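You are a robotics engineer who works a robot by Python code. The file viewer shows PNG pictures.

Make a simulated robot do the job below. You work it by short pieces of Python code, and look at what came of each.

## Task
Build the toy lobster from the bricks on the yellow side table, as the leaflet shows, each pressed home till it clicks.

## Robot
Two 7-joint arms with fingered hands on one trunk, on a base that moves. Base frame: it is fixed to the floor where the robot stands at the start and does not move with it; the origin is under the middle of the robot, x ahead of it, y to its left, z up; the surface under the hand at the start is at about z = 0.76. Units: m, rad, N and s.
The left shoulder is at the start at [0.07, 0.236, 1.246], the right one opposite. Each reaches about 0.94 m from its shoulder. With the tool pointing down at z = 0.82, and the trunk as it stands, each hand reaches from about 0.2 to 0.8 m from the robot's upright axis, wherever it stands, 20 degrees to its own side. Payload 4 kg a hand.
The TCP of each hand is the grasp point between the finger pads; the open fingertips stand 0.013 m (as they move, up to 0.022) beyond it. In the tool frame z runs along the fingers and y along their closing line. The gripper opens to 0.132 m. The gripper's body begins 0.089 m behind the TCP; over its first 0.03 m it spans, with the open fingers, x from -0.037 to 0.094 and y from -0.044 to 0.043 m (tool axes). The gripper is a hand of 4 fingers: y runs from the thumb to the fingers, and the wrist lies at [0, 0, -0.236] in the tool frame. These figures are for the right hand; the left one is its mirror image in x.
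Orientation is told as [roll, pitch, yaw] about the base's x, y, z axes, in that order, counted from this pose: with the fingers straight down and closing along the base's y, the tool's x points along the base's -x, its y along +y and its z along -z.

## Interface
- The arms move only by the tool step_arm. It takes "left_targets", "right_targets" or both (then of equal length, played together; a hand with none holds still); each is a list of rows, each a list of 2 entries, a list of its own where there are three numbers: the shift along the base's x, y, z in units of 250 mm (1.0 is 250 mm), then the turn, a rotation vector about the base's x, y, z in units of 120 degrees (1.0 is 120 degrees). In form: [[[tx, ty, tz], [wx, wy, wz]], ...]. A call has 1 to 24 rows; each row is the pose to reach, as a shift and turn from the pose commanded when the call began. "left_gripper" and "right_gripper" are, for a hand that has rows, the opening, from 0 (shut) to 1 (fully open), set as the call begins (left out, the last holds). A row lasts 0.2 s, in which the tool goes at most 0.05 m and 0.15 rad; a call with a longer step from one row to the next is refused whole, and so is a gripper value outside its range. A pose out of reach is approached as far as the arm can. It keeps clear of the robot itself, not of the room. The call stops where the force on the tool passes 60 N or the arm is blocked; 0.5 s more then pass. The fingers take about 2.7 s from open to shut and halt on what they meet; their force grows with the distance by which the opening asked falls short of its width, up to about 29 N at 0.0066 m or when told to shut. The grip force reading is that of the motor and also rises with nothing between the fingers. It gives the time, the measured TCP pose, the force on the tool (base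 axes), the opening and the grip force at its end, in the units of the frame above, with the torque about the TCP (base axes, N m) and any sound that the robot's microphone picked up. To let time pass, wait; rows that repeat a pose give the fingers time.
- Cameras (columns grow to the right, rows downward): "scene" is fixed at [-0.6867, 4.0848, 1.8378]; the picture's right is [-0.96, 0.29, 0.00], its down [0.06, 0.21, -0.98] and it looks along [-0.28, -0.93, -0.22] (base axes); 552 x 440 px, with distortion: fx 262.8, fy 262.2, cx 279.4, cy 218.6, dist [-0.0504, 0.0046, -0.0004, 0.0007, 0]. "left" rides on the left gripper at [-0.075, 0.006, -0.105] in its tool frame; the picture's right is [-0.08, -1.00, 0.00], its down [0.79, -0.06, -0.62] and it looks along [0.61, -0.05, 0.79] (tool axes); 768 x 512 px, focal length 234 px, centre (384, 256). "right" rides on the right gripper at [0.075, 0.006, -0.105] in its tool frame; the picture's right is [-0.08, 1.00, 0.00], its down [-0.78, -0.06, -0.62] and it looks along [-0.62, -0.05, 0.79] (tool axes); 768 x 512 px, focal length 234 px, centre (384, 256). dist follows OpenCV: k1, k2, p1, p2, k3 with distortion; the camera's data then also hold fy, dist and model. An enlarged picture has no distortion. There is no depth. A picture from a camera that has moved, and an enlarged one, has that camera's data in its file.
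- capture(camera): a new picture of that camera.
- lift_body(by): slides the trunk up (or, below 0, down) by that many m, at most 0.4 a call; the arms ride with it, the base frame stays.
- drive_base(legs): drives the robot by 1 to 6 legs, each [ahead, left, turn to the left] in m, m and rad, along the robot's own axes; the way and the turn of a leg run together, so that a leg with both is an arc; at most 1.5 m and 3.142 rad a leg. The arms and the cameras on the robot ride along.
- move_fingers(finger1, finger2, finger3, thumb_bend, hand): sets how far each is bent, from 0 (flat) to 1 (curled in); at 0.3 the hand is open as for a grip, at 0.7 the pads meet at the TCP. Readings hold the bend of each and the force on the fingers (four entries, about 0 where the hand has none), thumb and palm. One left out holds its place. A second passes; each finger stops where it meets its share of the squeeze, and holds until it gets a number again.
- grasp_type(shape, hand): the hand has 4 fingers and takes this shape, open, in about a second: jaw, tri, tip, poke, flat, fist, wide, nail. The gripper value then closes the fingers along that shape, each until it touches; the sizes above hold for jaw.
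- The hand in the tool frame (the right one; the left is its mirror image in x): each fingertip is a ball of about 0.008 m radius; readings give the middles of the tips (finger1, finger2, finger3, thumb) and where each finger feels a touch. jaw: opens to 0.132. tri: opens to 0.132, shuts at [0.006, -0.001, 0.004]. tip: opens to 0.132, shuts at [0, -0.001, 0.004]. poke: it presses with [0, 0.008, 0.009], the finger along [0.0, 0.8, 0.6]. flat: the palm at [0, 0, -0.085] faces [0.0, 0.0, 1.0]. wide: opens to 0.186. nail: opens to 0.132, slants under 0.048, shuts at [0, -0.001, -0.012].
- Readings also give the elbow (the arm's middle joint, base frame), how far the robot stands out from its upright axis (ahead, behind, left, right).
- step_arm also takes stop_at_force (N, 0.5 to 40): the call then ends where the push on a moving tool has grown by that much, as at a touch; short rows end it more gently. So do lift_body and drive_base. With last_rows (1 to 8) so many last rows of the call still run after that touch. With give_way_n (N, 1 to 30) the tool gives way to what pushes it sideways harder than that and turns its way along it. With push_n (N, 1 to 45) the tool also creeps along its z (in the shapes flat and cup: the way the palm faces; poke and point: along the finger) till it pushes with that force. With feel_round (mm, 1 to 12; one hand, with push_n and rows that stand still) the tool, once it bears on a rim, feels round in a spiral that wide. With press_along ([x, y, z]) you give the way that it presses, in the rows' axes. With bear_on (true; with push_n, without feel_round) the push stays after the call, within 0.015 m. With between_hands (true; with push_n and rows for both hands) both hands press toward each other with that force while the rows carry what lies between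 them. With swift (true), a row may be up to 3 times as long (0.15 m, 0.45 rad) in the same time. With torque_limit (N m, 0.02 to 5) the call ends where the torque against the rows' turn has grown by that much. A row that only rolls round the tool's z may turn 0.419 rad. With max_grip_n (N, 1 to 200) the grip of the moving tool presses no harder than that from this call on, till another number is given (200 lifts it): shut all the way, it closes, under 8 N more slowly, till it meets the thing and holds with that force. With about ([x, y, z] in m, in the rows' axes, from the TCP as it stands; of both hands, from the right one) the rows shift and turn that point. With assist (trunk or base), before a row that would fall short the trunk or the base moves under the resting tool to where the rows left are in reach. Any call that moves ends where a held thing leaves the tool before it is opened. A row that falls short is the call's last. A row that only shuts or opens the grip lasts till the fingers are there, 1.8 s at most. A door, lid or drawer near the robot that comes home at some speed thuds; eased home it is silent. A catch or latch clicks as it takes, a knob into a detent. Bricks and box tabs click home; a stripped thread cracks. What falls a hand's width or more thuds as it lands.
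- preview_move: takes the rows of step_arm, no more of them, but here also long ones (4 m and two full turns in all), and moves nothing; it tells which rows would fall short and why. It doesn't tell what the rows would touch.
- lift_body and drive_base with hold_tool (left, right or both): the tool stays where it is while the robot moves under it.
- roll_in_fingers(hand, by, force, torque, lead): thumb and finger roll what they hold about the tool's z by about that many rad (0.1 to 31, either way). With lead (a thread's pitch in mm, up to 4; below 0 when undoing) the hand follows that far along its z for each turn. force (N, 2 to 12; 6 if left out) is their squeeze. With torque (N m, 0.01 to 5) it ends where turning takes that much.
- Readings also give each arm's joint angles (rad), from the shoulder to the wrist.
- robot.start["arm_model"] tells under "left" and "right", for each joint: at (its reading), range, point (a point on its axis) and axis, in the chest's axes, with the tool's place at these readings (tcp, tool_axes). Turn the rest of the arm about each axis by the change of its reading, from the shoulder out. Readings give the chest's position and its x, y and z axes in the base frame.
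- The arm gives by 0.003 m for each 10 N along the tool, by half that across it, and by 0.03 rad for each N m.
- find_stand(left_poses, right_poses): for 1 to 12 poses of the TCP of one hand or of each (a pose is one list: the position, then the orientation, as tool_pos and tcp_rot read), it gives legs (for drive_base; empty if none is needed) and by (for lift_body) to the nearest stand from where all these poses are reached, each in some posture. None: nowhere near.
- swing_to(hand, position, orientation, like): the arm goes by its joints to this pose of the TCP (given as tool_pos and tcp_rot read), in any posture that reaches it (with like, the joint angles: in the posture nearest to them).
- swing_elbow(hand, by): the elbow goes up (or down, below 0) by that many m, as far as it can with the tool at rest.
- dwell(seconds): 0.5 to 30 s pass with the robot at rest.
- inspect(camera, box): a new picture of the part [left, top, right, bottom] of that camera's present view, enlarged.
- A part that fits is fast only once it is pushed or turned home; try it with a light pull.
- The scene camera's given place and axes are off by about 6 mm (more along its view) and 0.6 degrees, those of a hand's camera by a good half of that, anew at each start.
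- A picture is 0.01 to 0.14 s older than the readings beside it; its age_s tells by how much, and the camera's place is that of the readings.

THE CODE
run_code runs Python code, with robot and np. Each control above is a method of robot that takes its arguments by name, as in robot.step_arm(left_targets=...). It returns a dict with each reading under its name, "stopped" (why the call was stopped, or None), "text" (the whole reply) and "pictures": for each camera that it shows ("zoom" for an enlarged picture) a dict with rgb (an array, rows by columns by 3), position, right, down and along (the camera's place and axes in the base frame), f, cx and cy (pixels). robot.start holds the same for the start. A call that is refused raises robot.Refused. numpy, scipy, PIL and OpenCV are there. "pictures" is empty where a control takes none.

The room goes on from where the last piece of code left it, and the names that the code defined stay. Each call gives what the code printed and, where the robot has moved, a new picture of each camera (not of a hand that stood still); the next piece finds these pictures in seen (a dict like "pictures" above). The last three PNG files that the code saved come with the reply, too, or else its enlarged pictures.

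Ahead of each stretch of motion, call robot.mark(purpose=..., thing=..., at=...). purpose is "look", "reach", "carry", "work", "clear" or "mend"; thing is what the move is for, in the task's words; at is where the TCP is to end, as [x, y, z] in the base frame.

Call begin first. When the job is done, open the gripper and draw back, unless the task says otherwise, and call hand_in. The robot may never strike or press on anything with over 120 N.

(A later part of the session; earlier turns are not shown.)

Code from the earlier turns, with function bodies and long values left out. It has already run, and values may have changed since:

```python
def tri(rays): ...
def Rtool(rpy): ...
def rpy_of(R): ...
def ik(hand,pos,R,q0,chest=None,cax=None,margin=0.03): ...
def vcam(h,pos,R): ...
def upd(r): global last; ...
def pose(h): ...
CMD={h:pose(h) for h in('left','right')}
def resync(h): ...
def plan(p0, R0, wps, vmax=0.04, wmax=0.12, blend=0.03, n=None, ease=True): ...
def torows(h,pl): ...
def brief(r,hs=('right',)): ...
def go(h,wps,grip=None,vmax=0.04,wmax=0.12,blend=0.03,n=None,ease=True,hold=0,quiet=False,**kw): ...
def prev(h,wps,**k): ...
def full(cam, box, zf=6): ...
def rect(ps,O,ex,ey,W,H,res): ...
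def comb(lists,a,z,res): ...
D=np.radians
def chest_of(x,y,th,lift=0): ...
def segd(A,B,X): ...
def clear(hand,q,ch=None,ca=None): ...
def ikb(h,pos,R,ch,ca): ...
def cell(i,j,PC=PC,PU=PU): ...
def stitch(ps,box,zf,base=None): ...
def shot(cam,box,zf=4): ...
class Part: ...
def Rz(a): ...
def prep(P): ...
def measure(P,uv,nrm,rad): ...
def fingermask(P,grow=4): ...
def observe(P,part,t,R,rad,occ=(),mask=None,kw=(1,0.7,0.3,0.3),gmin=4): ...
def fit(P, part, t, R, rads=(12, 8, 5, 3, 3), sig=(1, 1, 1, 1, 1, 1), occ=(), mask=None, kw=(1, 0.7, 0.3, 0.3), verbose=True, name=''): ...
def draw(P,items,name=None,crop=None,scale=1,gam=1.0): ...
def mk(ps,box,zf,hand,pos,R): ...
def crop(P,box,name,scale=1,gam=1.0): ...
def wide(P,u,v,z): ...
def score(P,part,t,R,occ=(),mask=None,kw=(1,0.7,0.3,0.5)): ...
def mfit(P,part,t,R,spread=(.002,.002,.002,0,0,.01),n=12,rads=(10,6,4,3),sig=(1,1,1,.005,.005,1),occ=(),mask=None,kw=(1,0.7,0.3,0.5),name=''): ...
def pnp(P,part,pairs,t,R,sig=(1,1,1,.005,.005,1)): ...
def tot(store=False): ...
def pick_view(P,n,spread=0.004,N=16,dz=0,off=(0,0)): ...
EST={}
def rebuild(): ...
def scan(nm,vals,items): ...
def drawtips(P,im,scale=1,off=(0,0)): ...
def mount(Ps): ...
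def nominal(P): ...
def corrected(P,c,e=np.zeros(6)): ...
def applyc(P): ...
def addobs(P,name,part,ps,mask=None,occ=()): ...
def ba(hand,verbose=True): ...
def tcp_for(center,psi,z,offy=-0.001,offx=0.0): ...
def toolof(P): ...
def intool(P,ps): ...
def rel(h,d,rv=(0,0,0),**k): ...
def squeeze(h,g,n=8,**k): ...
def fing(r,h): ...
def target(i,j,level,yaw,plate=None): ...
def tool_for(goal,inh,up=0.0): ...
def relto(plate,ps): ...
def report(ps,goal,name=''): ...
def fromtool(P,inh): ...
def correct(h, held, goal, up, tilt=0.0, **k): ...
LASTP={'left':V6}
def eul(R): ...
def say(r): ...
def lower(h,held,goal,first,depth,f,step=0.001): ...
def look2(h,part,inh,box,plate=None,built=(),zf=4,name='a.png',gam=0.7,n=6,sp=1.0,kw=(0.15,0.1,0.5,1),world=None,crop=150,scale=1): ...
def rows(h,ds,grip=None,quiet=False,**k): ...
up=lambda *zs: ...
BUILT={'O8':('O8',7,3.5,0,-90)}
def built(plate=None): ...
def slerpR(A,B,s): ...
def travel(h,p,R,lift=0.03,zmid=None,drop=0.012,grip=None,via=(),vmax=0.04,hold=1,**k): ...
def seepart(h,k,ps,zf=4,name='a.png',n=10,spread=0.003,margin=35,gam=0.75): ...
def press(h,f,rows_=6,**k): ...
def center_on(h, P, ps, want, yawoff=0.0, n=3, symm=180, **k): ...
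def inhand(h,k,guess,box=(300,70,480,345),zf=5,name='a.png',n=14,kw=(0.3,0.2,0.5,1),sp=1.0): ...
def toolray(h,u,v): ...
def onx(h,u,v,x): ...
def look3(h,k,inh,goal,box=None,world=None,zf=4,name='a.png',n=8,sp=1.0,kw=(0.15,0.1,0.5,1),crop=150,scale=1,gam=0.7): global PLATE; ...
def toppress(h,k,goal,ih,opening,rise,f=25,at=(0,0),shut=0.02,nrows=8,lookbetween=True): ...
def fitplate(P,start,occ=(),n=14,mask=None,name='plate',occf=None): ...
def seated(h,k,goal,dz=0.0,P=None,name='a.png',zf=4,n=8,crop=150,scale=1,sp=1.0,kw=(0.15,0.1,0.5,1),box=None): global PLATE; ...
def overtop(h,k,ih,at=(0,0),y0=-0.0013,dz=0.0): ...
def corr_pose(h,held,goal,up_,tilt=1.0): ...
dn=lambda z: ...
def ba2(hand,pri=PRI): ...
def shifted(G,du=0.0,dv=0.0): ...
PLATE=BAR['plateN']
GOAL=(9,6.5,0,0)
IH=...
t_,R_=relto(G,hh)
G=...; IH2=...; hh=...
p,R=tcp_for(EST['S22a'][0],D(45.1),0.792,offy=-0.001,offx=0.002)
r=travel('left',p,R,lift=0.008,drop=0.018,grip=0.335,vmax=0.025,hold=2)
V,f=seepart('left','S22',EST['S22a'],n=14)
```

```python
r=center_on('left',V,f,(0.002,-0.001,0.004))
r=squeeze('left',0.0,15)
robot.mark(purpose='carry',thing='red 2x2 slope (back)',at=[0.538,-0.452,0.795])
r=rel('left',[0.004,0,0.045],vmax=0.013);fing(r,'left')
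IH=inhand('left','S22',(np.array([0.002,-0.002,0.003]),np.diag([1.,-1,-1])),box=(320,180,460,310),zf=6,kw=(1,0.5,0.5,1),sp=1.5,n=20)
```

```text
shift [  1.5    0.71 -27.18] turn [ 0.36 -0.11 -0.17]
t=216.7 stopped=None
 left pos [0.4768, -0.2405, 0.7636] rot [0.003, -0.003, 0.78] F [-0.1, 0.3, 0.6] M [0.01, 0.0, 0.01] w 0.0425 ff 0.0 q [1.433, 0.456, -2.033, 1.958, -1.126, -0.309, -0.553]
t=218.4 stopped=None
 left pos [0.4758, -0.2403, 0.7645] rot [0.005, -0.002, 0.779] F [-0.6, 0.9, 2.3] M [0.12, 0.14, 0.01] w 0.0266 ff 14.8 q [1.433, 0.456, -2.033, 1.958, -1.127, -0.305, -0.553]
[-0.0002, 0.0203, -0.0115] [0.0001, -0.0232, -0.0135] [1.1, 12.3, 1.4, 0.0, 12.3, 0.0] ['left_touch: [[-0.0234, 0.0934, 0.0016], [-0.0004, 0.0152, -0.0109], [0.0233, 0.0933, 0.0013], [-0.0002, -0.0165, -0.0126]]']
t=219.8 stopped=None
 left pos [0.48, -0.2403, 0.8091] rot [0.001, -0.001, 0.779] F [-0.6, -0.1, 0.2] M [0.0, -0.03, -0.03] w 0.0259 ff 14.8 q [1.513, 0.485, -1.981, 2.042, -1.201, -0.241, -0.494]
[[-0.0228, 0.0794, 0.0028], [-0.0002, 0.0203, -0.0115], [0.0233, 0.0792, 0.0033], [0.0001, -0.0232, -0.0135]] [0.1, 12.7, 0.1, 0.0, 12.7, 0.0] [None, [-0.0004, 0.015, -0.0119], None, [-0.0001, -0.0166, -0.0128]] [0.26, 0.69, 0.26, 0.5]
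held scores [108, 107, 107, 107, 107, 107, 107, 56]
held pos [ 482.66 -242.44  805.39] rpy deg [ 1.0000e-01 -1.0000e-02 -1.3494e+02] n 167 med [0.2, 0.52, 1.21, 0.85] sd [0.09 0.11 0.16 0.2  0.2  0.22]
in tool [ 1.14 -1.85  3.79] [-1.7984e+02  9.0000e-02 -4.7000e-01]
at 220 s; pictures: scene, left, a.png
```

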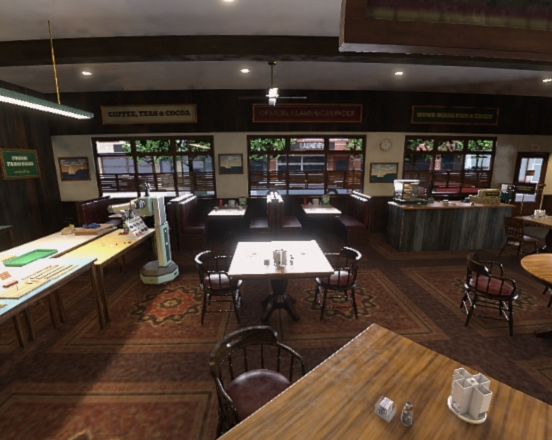

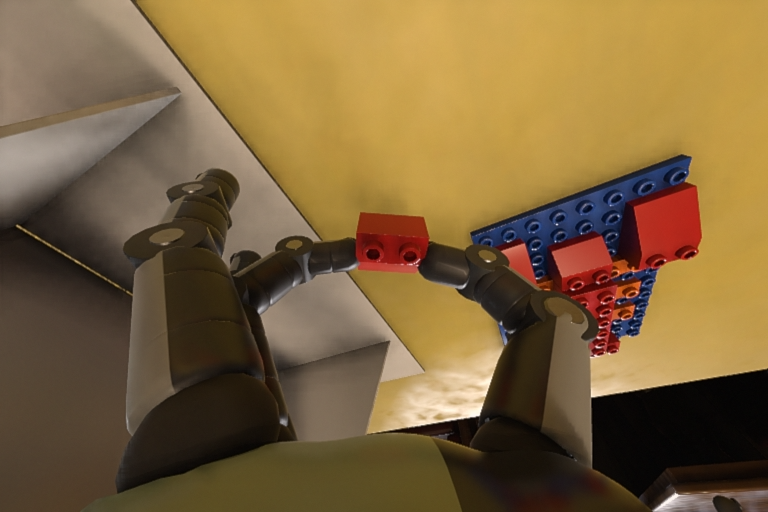

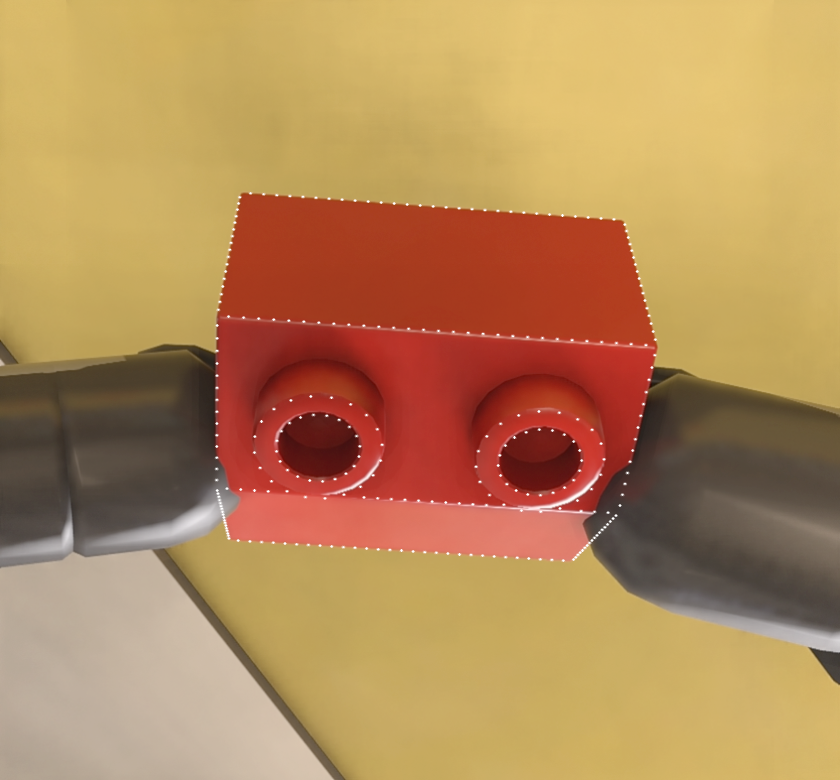

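```python
import inspect as _ins
GOAL=(2.5,3.5,0.0256,180)
G0=target(*GOAL)
p,R=tool_for(shifted(G0,0.0,0.0),IH,0.018)
print(G0[0],p,np.degrees(rpy_of(R)))
print(np.degrees(rpy_of(CMD['left'][1])))
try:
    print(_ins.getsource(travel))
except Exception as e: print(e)
import dis
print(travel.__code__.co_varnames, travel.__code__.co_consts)
print(seen.keys())
print(robot.preview_move(left_targets=[[list((p-CMD['left'][0])/0.25),[0,0,0]]])['text'][:600])
```

```text
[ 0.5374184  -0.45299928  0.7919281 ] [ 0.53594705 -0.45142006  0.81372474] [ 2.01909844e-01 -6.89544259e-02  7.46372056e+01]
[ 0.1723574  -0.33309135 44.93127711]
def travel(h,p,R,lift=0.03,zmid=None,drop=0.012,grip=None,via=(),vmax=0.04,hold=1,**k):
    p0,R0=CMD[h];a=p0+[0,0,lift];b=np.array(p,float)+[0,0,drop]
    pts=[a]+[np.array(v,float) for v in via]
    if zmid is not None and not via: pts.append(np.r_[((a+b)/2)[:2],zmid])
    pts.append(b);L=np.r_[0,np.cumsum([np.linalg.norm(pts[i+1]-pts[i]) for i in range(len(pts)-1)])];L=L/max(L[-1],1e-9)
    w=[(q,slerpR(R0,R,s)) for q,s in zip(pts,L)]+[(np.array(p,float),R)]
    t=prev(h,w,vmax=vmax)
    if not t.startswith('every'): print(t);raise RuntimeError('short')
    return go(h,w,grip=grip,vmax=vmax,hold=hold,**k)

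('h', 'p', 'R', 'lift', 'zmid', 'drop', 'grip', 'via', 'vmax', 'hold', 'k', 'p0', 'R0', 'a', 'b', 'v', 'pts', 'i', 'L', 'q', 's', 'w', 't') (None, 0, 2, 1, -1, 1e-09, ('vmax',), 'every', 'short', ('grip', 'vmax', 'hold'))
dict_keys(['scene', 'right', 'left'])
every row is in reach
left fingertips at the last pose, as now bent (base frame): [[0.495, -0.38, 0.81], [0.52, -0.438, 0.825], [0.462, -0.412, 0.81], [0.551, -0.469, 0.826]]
at 220 s; pictures: scene
```

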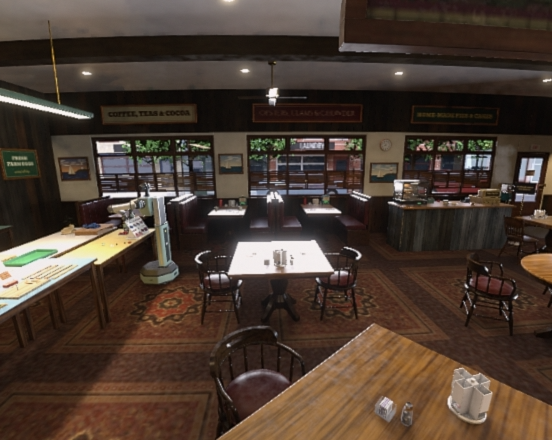

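```python
h='left'
p,R=tool_for(G0,IH,0.018)
robot.mark(purpose='carry',thing='back slope brick',at=[float(x) for x in p-[0,0,0.018]])
r=travel(h,p,R,lift=0.018,zmid=0.835,drop=0.012,vmax=0.035,hold=1)
hh,G,IH=look3(h,'S22',IH,GOAL,kw=(1,0.5,0.5,1))
fing(r,h)
```

```text
t=222.0 stopped=None
 left pos [0.5332, -0.4529, 0.8131] rot [0.003, 0.006, 1.299] F [0.4, -0.3, -1.1] M [-0.01, 0.03, 0.0] w 0.0256 ff 15.8 q [1.501, -0.079, -1.927, 1.241, -1.21, 0.047, -0.159]
held scores [112, 112, 112, 112, 112, 112, 112, 94]
held pos [ 534.55 -452.65  810.45] rpy deg [ 6.0000e-02 -6.5000e-01 -1.0524e+02] n 171 med [0.27, 0.82, 0.78, 0.58] sd [0.13 0.19 0.24 0.24 0.33 0.36]
plate scores [(514, 0.35), (0, nan)]
plate pos [ 549.68 -407.32  760.54] rpy deg [ 5.000e-02 -8.000e-02  7.514e+01] n 896 med [1.16, None, 0.26, 0.41] sd [0.04 0.04 0.11 0.13 0.11 0.04]
in tool [ 0.93 -1.84  3.7 ] [-179.77    0.29   -0.5 ]
 off in goal axes mm [-0.38 -3.04 17.97] turn deg [ 0.1  -0.73 -0.38] | world mm [-2.83  1.12 17.98]
[[-0.0228, 0.0794, 0.0028], [-0.0002, 0.0203, -0.0115], [0.0233, 0.0792, 0.0033], [0.0001, -0.0232, -0.0135]] [0.0, 12.5, 0.1, 0.0, 12.5, 0.0] [None, [0.0009, 0.015, -0.011], None, [0.0009, -0.0169, -0.0129]] [0.26, 0.69, 0.26, 0.5]
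at 222 s; pictures: scene, left, a.png
```

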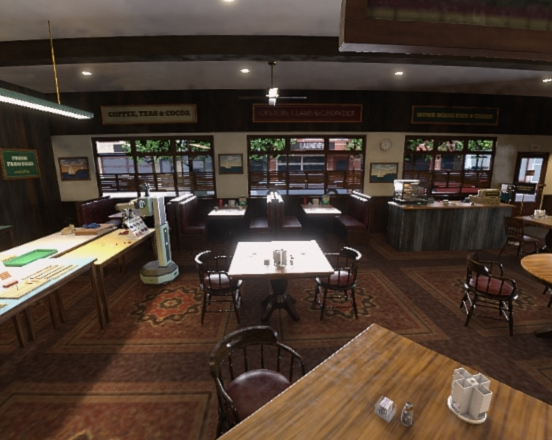

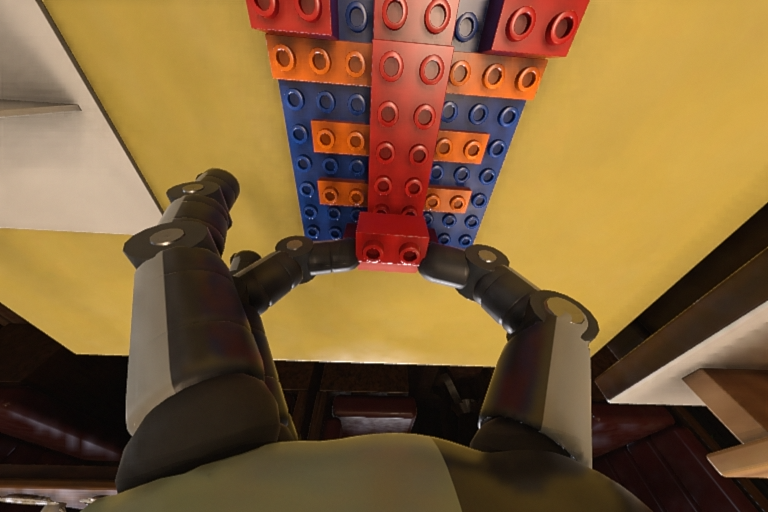

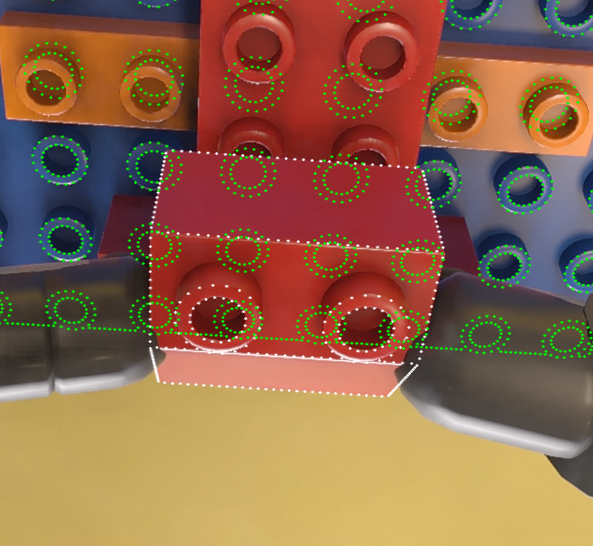

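```python
r=correct(h,hh,G,0.0075,tilt=0.5,n=3,hold=1)
hh,G,IH=look3(h,'S22',IH,GOAL,kw=(1,0.5,0.5,1))
```

```text
shift mm [  2.82  -1.16 -10.47] turn deg [ 0.37 -0.04  0.38]
t=223.1 stopped=None
 left pos [0.5367, -0.4544, 0.8017] rot [0.003, -0.003, 1.308] F [0.5, 0.1, -0.7] M [-0.01, 0.01, 0.0] w 0.0256 ff 15.2 q [1.485, -0.094, -1.943, 1.197, -1.203, 0.047, -0.171]
held scores [91, 91, 91, 91, 91, 91, 91, 91]
held pos [ 537.96 -454.15  799.56] rpy deg [ 6.0000e-02 -4.4000e-01 -1.0475e+02] n 148 med [0.26, 1.1, 0.71, 0.62] sd [0.16 0.19 0.33 0.4  0.4  0.46]
plate scores [(431, 0.4), (0, nan)]
plate pos [ 549.37 -408.16  759.51] rpy deg [ 3.000e-02 -5.000e-02  7.525e+01] n 783 med [1.39, None, 0.28, 0.45] sd [0.04 0.04 0.1  0.14 0.12 0.04]
in tool [ 1.01 -1.79  3.65] [-179.84    0.58   -0.42]
 off in goal axes mm [-0.66  0.65  8.09] turn deg [ 0.09 -0.5  -0.  ] | world mm [0.8  0.46 8.09]
at 223 s; pictures: scene, left, a.png
```

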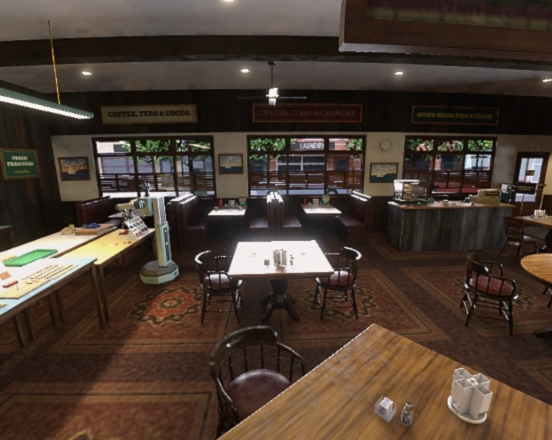

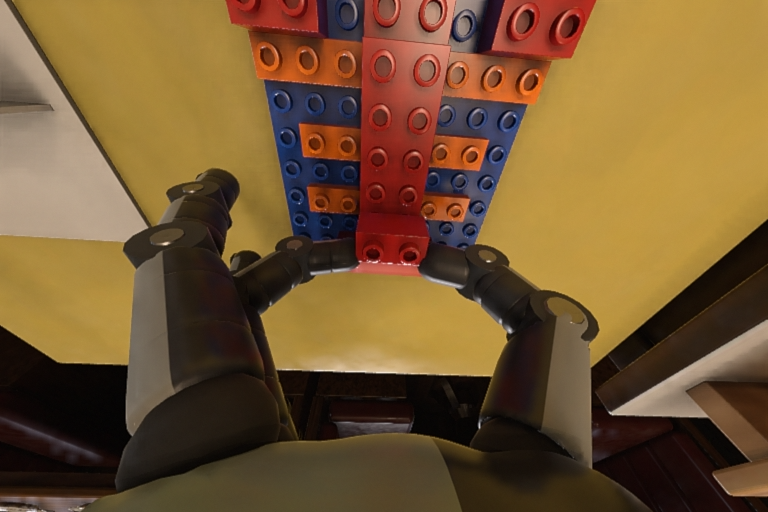

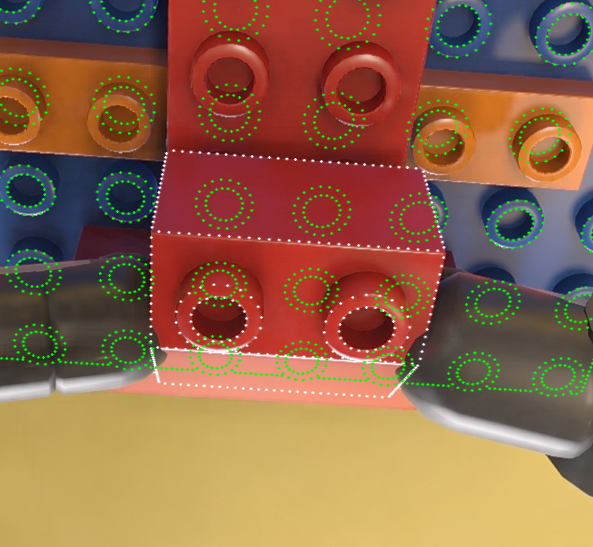

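```python
robot.mark(purpose='work',thing='press the back slope home on the body',at=[float(x) for x in tool_for(G,IH,0)[0]])
r=lower(h,hh,G,0.007,-0.001,4)
hh,G,IH=look3(h,'S22',IH,GOAL,kw=(1,0.5,0.5,1))
```

```text
shift [-0.8  -0.46 -1.09] rows 9
t=225.0 stopped=stopped in row 7 (left hand): the force on the tool changed by as much as was asked; the commanded pose now lies on the row's line, as far along as the tool got
 left pos [0.5361, -0.4545, 0.7986] rot [0.002, -0.003, 1.306] F [0.0, 0.8, 0.8] M [0.01, 0.02, 0.0] w 0.0259 ff 15.0 q [1.477, -0.101, -1.948, 1.185, -1.197, 0.045, -0.176]
[[-0.0228, 0.0794, 0.0028], [-0.0002, 0.0203, -0.0115], [0.0233, 0.0792, 0.0033], [0.0002, -0.0231, -0.0132]] [0.1, 12.9, 0.1, 0.0, 12.8, 0.1] [None, [-0.0004, 0.0144, -0.0105], None, [-0.0003, -0.0173, -0.013]] [0.26, 0.69, 0.26, 0.5]
held scores [113, 113, 112, 112, 112, 112, 112, 55]
held pos [ 537.73 -454.77  796.28] rpy deg [   0.31    0.2  -104.71] n 172 med [0.38, 0.9, 0.61, 0.69] sd [0.12 0.19 0.25 0.23 0.31 0.33]
plate scores [(419, 0.4), (267, 0.86), (260, 0.93), (142, 1.38)]
plate pos [ 550.03 -408.45  760.87] rpy deg [-6.000e-02 -1.300e-01  7.518e+01] n 776 med [1.45, None, 0.29, 0.48] sd [0.03 0.04 0.1  0.14 0.12 0.04]
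in tool [ 0.9  -1.79  3.66] [-179.71   -0.     -0.56]
 off in goal axes mm [-0.16 -0.01  3.52] turn deg [0.25 0.07 0.11] | world mm [0.03 0.15 3.52]
at 225 s; pictures: scene, left, a.png
```

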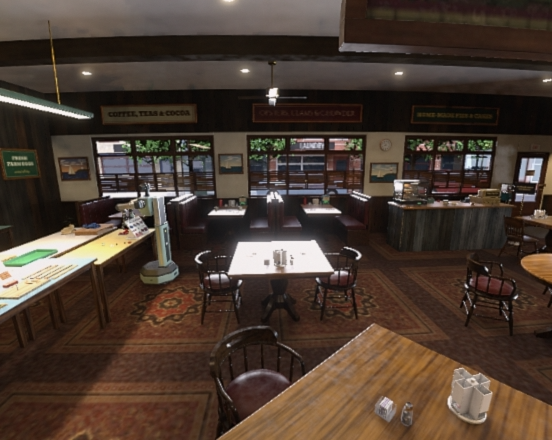

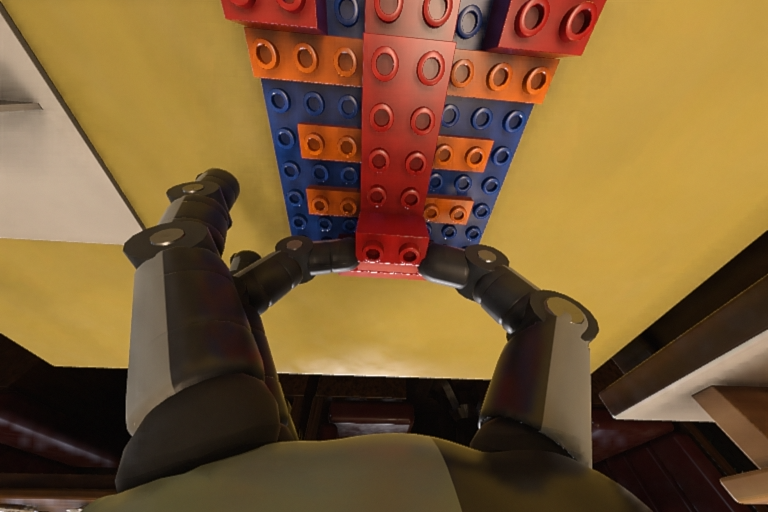

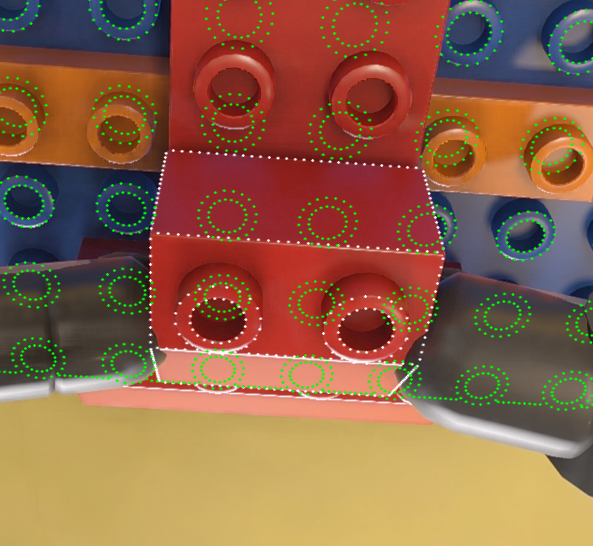

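```python
r=press(h,25,9,press_along=[0,0,-1])
hh,G,ih=seated(h,'S22',GOAL,0.0,kw=(1,0.5,0.5,1))
```

```text
t=227.2 stopped=None
 left pos [0.5363, -0.4559, 0.7906] rot [-0.001, -0.001, 1.308] F [-0.9, 3.3, 23.9] M [-0.06, -0.03, 0.02] w 0.0308 ff 15.7 q [1.459, -0.112, -1.957, 1.154, -1.183, 0.042, -0.192]
  mean F [-0.2, 3.03, 18.37]
  >> heard: click
[[-0.0228, 0.0794, 0.0028], [-0.0001, 0.0202, -0.0144], [0.0233, 0.0792, 0.0033], [0.0006, -0.0233, -0.0149]] [0.0, 23.1, 0.1, 0.1, 22.3, 0.0] [None, [0.0, 0.0161, -0.0086], None, [0.0, -0.0158, -0.0094]] [0.26, 0.69, 0.26, 0.5]
plate scores [(399, 0.45), (0, nan)]
plate pos [ 549.79 -409.14  759.94] rpy deg [1.100e-01 4.000e-02 7.525e+01] n 754 med [1.68, None, 0.32, 0.48] sd [0.04 0.04 0.08 0.13 0.11 0.04]
S22 scores [109, 109, 109, 109, 109, 109, 109, 62]
S22 pos [ 537.67 -455.48  792.1 ] rpy deg [-1.3000e-01 -4.0000e-02 -1.0466e+02] n 174 med [0.34, 1.07, 0.83, 0.63] sd [0.11 0.2  0.23 0.23 0.29 0.32]
in tool [ 0.58 -0.79 -0.58] [ 1.7977e+02 -4.0000e-02 -5.2000e-01]
 off in goal axes mm [-0.08  0.02  0.13] turn deg [-0.01 -0.    0.09] | world mm [0.04 0.08 0.13]
at 227 s; pictures: scene, left, a.png
```

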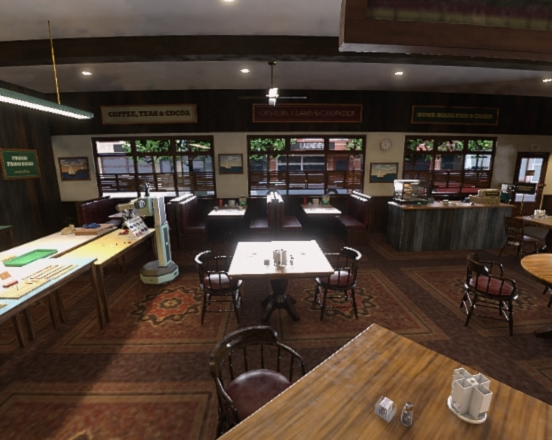

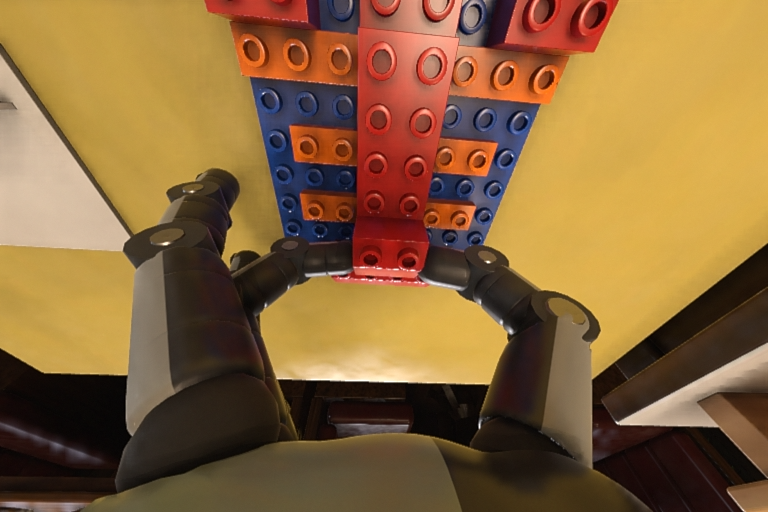

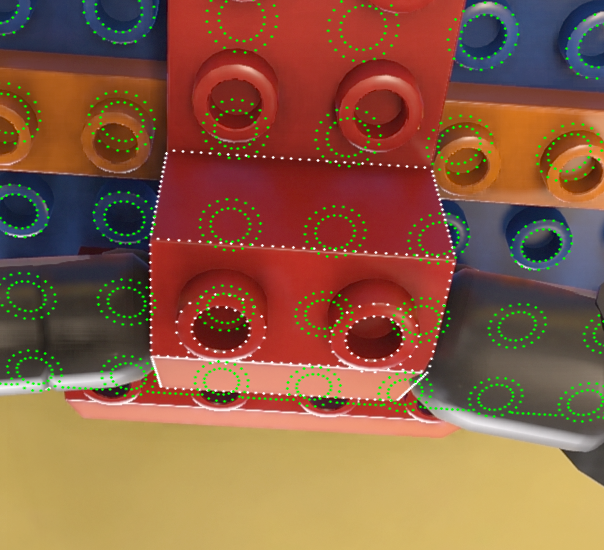

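```python
BUILT['back']=('S22',2.5,3.5,0.0256,180)
robot.mark(purpose='clear',thing='back slope brick',at=[float(x) for x in CMD[h][0]+[0,0,0.048]])
r=rows(h,up(6,8,9.5,14,30,50),grip=0.335);resync(h)
c=EST['B22'][0]
p,R=tcp_for(c,D(45),0.792)
w=[(np.array([0.585,-0.25,0.845]),Rtool((0,0,D(70)))),(np.array([0.575,0.02,0.84]),Rtool((0,0,D(60)))),(np.array([0.48,0.17,0.83]),Rtool((0,0,D(52)))),(p+[0.01,0,0.022],R),(p,R)]
t=prev(h,w,vmax=0.045);print(t[:300])
assert t.startswith('every')
robot.mark(purpose='reach',thing='red 2x2 brick',at=[float(p[0]),float(p[1]),0.7635])
r=go(h,w,vmax=0.045,hold=1)
print(r['left_elbow'] if 'left_elbow' in r else [k for k in r.keys()])
V,f=seepart(h,'B22',EST['B22'])
```

```text
t=229.5 stopped=None
 left pos [0.5359, -0.4537, 0.8304] rot [0.002, -0.003, 1.305] F [0.2, 0.3, -1.1] M [0.02, 0.02, 0.04] w 0.0432 ff 0.2 q [1.527, -0.077, -1.899, 1.248, -1.25, 0.058, -0.148]
[[-0.0231, 0.1003, -0.0113], [0.0002, 0.0301, -0.0106], [0.0234, 0.102, -0.0119], [-0.0003, -0.0317, -0.014]] [0.0, 0.0, 0.1, 0.0, 0.1, 0.0] None [0.02, 0.61, 0.01, 0.42]
every row is in reach
left fingertips at the last pose, as now bent (base frame): [[0.287, 0.285, 0.803], [0.322, 0.218, 0.803], [0.254, 0.253, 0.804], [0.365, 0.174, 0.805]]
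t=234.4 stopped=None
 left pos [0.3422, 0.1966, 0.7926] rot [0.001, 0.003, 0.787] F [0.3, -0.2, 0.5] M [0.0, 0.0, -0.03] w 0.0432 ff 0.0 q [1.504, 2.232, -2.222, 2.306, -0.984, -0.415, -2.077]
[0.1329, 0.3279, 1.2573]
B22 scores [168, 168, 168, 167, 167, 58, 54, 44]
B22 pos [344.23 197.53 758.85] rpy deg [2.000e-02 3.000e-02 4.497e+01] n 239 med [0.33, 0.65, 0.37, 0.42] sd [0.11 0.14 0.29 0.16 0.16 0.24]
in tool [-0.5  -0.91 33.96] [-1.7996e+02 -2.0000e-02  1.7999e+02]
at 234 s; pictures: scene, left, a.png
```

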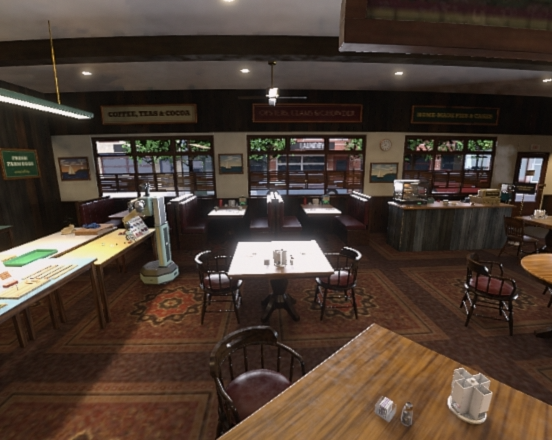

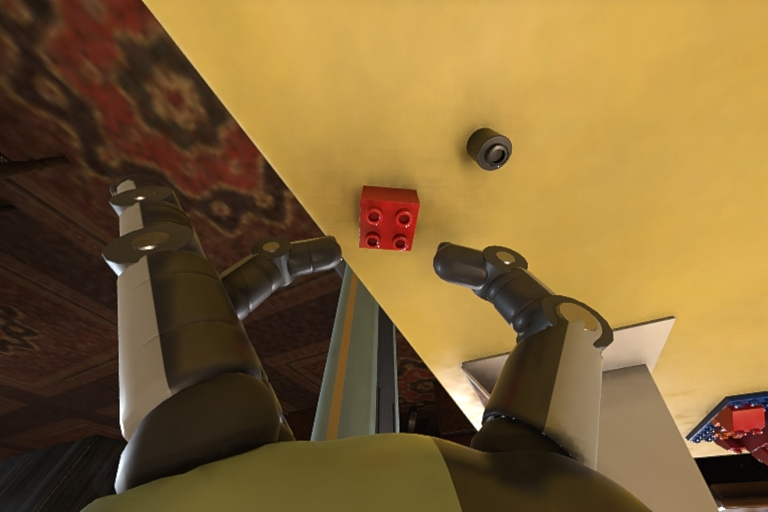

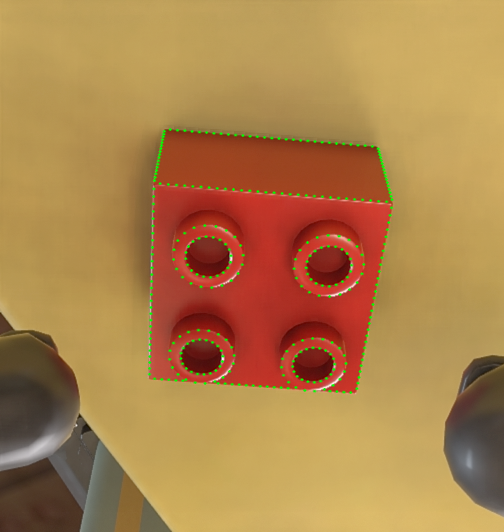

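```python
V2,f2=seepart(h,'eye',EST['e2'],name='b.png');EST['e2']=f2
V,f=seepart(h,'B22',f,name=None)
r=center_on(h,V,f,(0.0,-0.001,0.004))
r=squeeze(h,0.0,15)
fing(r,h)
```

```text
eye scores [72, 70, 70, 70, 70, 69, 17, 14]
eye pos [406.83 196.04 759.32] rpy deg [ 3.000e-02 -5.000e-02 -4.106e+01] n 104 med [0.22, 0.54, 1.03, 0.51] sd [ 0.26  0.71  1.51  0.17  0.16 13.5 ]
in tool [-43.73 -46.2   33.5 ] [-1.7996e+02  3.0000e-02 -9.3970e+01]
B22 scores [169, 169, 169, 169, 169, 169, 45, 44]
B22 pos [344.23 197.52 758.86] rpy deg [1.0e-02 4.0e-02 4.5e+01] n 238 med [0.34, 0.69, 0.39, 0.31] sd [0.11 0.14 0.29 0.16 0.16 0.24]
in tool [-0.5  -0.91 33.95] [-1.7997e+02 -3.0000e-02  1.7997e+02]
shift [  0.29   0.4  -29.95] turn [0.02 0.01 0.03]
t=235.6 stopped=None
 left pos [0.3414, 0.1978, 0.7626] rot [0.001, 0.003, 0.787] F [0.2, 0.4, 0.3] M [-0.03, -0.04, -0.04] w 0.0432 ff 0.1 q [1.567, 2.192, -2.358, 2.234, -0.899, -0.45, -2.128]
t=237.3 stopped=None
 left pos [0.3412, 0.1977, 0.7628] rot [0.001, 0.003, 0.787] F [-0.1, -0.1, 0.7] M [-0.01, 0.0, 0.02] w 0.0273 ff 14.5 q [1.567, 2.192, -2.356, 2.236, -0.899, -0.45, -2.128]
[0.0, 0.0202, -0.0123] [-0.0001, -0.0239, -0.013] [0.0, 12.3, 0.0, 0.0, 12.2, 0.0] ['left_touch: [-, [-0.0005, 0.0151, -0.0107], -, [0.0004, -0.0167, -0.013]]']
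[[-0.0229, 0.0909, -0.0025], [0.0, 0.0202, -0.0123], [0.0235, 0.0926, -0.0036], [-0.0001, -0.0239, -0.013]] [0.0, 12.3, 0.0, 0.0, 12.2, 0.0] [None, [-0.0005, 0.0151, -0.0107], None, [0.0004, -0.0167, -0.013]] [0.12, 0.69, 0.1, 0.5]
at 237 s; pictures: scene, left, b.png
```

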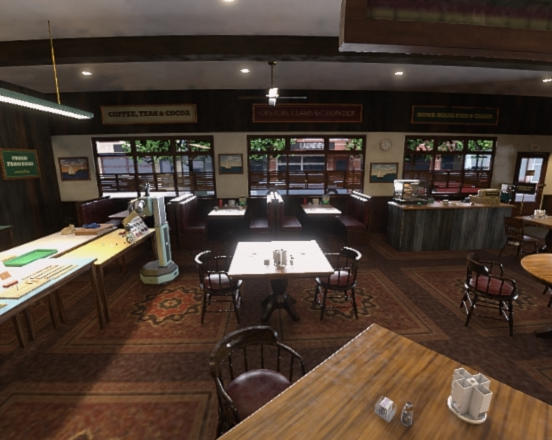

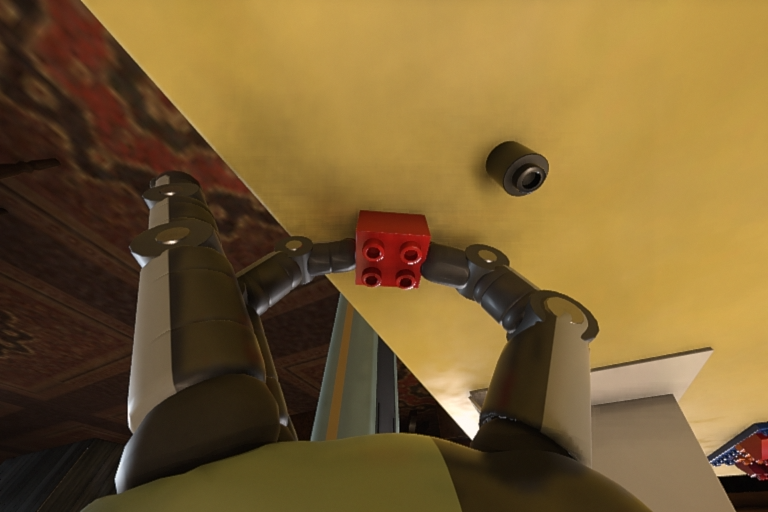

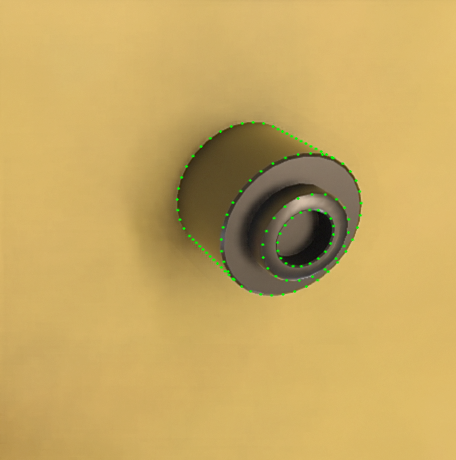

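```python
IH=inhand(h,'B22',(np.array([0,-0.001,0.004]),np.diag([-1.,1,-1])),kw=(1,0.5,0.5,1),name='b.png')
GOAL=(4.5,3.5,0.0256,0)
G0=target(*GOAL)
p,R=tool_for(shifted(G0,0.007,0.0),IH,0.020);print(p,np.degrees(rpy_of(R)))
assert abs(np.degrees(rpy_of(R))[2]-75)<5
p0,R0=CMD[h]
w=[(p0+[0,0,0.02],R0),(p0+[0.025,0,0.055],R0),(np.array([0.48,0.17,0.835]),Rtool((0,0,D(52)))),(np.array([0.575,0.02,0.845]),Rtool((0,0,D(60)))),(np.array([0.585,-0.25,0.845]),Rtool((0,0,D(70)))),(p+PLATE[1]@np.array([0.012,0,0.016]),R),(p,R)]
t=prev(h,w,vmax=0.04);print(t[:100])
assert t.startswith('every')
robot.mark(purpose='carry',thing='red 2x2 brick',at=[float(x) for x in tool_for(G0,IH,0)[0]])
r=go(h,w,vmax=0.04,hold=1)
hh,G,IH=look3(h,'B22',IH,GOAL,kw=(1,0.5,0.5,1))
fing(r,h)
```

```text
held scores [120, 120, 120, 120, 120, 120, 120, 120]
held pos [343.43 197.05 760.57] rpy deg [ 0.31  0.57 45.01] n 220 med [0.44, 2.51, 0.69, 0.8] sd [0.11 0.14 0.17 0.3  0.29 0.25]
in tool [-0.64 -1.66  2.46] [-179.74   -0.46  179.86]
[ 0.54578747 -0.41804694  0.81439629] [-0.14445938 -0.41669593 75.1069072 ]
every row is in reach
left fingertips at the last pose, as now bent (base frame): [[0.464, -0.373, 0
t=242.9 stopped=None
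 left pos [0.5473, -0.4198, 0.8146] rot [-0.004, -0.008, 1.316] F [0.5, -0.2, -0.6] M [0.01, -0.03, -0.01] w 0.0267 ff 14.2 q [1.508, 0.012, -1.941, 1.333, -1.201, 0.016, -0.143]
held scores [135, 135, 135, 135, 135, 91, 62, 57]
held pos [ 547.51 -417.19  811.71] rpy deg [-0.42 -0.14 75.21] n 219 med [0.38, 1.66, 0.36, 0.52] sd [0.14 0.17 0.21 0.31 0.38 0.3 ]
plate scores [(458, 0.4), (192, 1.45)]
plate pos [ 548.84 -408.11  759.71] rpy deg [1.700e-01 1.000e-02 7.497e+01] n 819 med [0.8, None, 0.34, 0.44] sd [0.03 0.04 0.08 0.09 0.09 0.03]
in tool [-1.02 -1.69  2.67] [ 1.7972e+02 -1.3000e-01  1.7986e+02]
 off in goal axes mm [ 6.87 -0.92 20.01] turn deg [-0.59 -0.15  0.24] | world mm [ 2.73  6.39 20.01]
[[-0.0225, 0.0869, -0.0001], [0.0, 0.0202, -0.0123], [0.0232, 0.0784, 0.0038], [0.0003, -0.0225, -0.0136]] [0.1, 12.2, 0.1, 0.0, 12.1, 0.1] [None, [-0.0002, 0.0149, -0.0113], None, [0.0003, -0.017, -0.0134]] [0.16, 0.69, 0.26, 0.5]
at 243 s; pictures: scene, left, b.png, a.png
```

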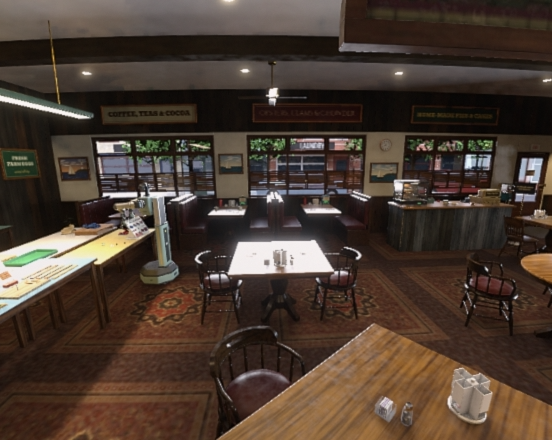

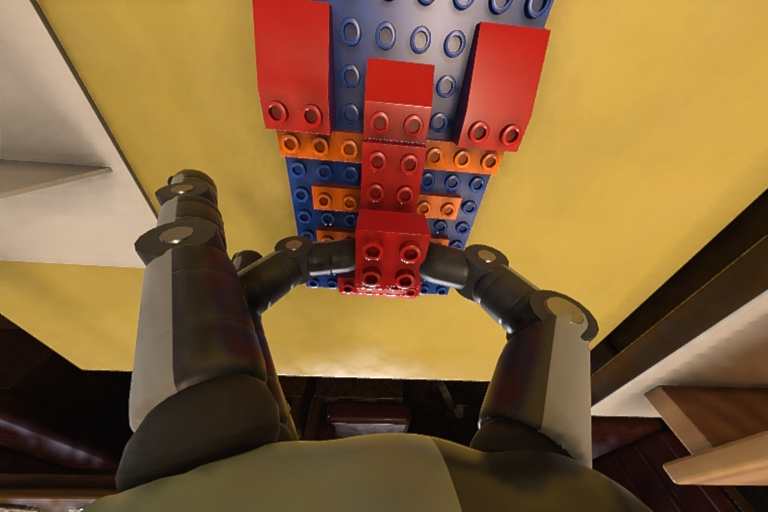

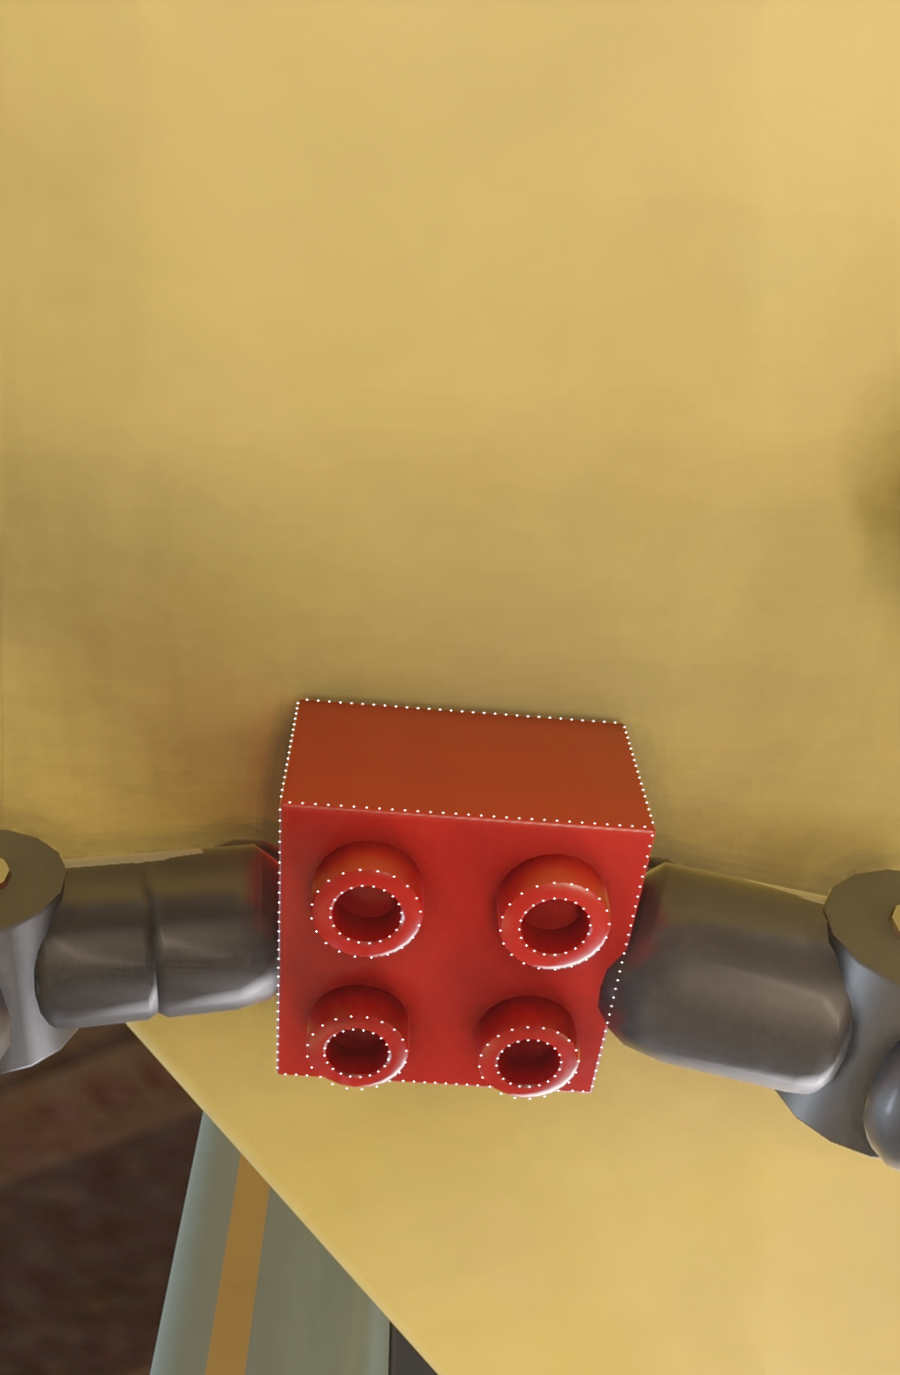

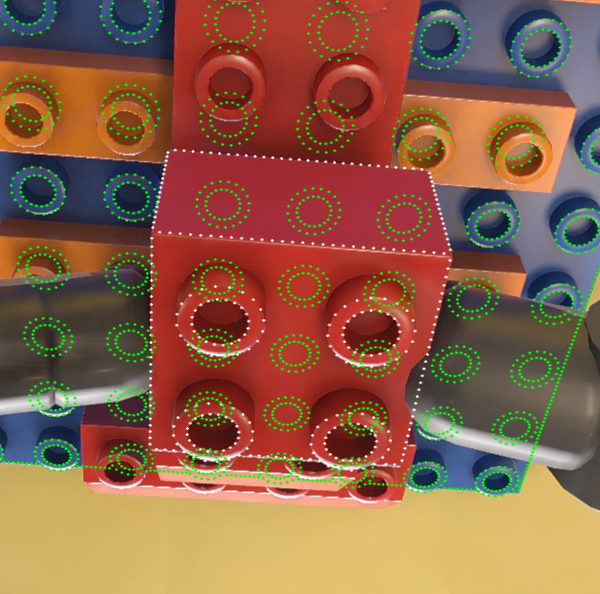

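```python
r=correct(h,hh,shifted(G,0.0012),0.0078,tilt=0.5,n=3,hold=1)
hh,G,IH=look3(h,'B22',IH,GOAL,kw=(1,0.5,0.5,1))
```

```text
shift mm [ -2.41  -5.22 -12.2 ] turn deg [ 0.01  0.3  -0.24]
t=244.0 stopped=None
 left pos [0.5444, -0.4242, 0.8026] rot [0.003, -0.009, 1.307] F [0.6, -0.1, -0.7] M [0.03, -0.01, 0.03] w 0.0267 ff 15.2 q [1.489, -0.014, -1.951, 1.29, -1.19, 0.023, -0.164]
held scores [138, 138, 138, 138, 138, 138, 94, 61]
held pos [ 546.05 -421.99  801.01] rpy deg [-4.000e-02 -3.500e-01  7.494e+01] n 221 med [0.43, 1.7, 0.37, 0.5] sd [0.14 0.17 0.2  0.31 0.38 0.29]
plate scores [(456, 0.41), (456, 0.42)]
plate pos [ 549.67 -408.1   760.03] rpy deg [ 0.11 -0.15 75.11] n 807 med [0.82, None, 0.39, 0.46] sd [0.03 0.04 0.08 0.08 0.09 0.03]
in tool [-1.05 -1.69  2.62] [ 1.7972e+02 -1.6000e-01  1.7990e+02]
 off in goal axes mm [ 1.75 -0.    9.02] turn deg [-0.15 -0.2  -0.17] | world mm [0.47 1.66 9.03]
at 244 s; pictures: scene, left, a.png
```

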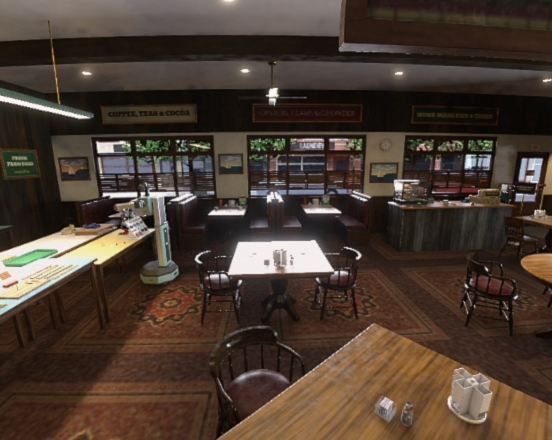

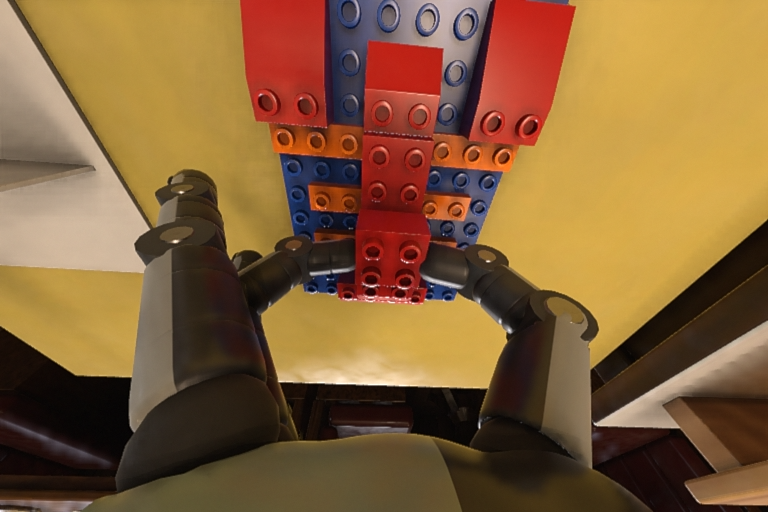

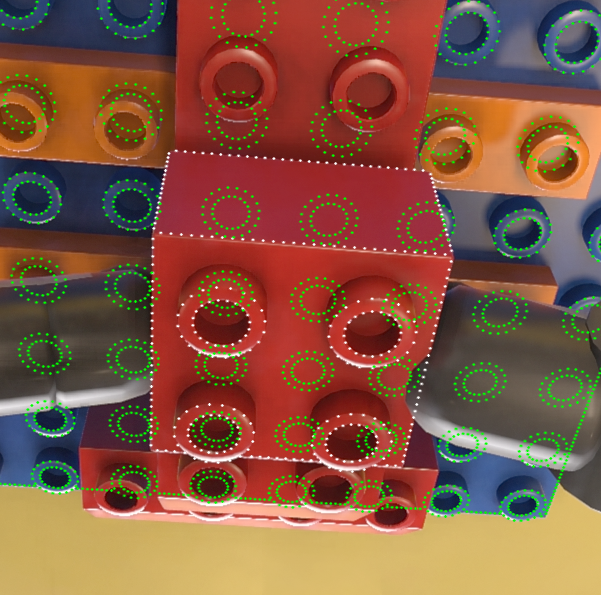

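```python
robot.mark(purpose='work',thing='press the red 2x2 brick home on the body',at=[float(x) for x in tool_for(G,IH,0)[0]])
r=lower(h,hh,G,0.008,-0.001,4)
hh,G,IH=look3(h,'B22',IH,GOAL,kw=(1,0.5,0.5,1))
```

```text
shift [-0.46 -1.67 -1.03] rows 10
t=246.2 stopped=stopped in row 8 (left hand): the force on the tool changed by as much as was asked; the commanded pose now lies on the row's line, as far along as the tool got
 left pos [0.5431, -0.4259, 0.7979] rot [0.003, -0.009, 1.307] F [-0.9, 0.2, 1.4] M [0.01, 0.02, -0.01] w 0.0264 ff 15.3 q [1.477, -0.023, -1.958, 1.274, -1.183, 0.019, -0.169]
[[-0.0225, 0.0869, -0.0001], [0.0, 0.0202, -0.0123], [0.0232, 0.0784, 0.0038], [0.0003, -0.0225, -0.0136]] [0.0, 12.2, 0.0, 0.1, 12.3, 0.1] [None, [-0.0001, 0.0148, -0.0109], None, [0.0007, -0.0173, -0.0128]] [0.16, 0.69, 0.26, 0.5]
held scores [135, 135, 135, 135, 135, 135, 135, 64]
held pos [ 544.81 -423.31  795.72] rpy deg [ 0.09 -0.79 75.06] n 221 med [0.49, 1.75, 0.47, 0.66] sd [0.13 0.18 0.21 0.31 0.38 0.29]
plate scores [(440, 0.42), (438, 0.42)]
plate pos [ 548.94 -407.81  760.58] rpy deg [ 0.1  -0.1  74.92] n 793 med [0.86, None, 0.38, 0.49] sd [0.03 0.04 0.08 0.08 0.08 0.03]
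in tool [-1.13 -1.69  2.6 ] [179.88   0.27 179.75]
 off in goal axes mm [0.02 0.02 3.18] turn deg [-0.01 -0.69  0.14] | world mm [-0.01  0.02  3.18]
at 246 s; pictures: scene, left, a.png
```

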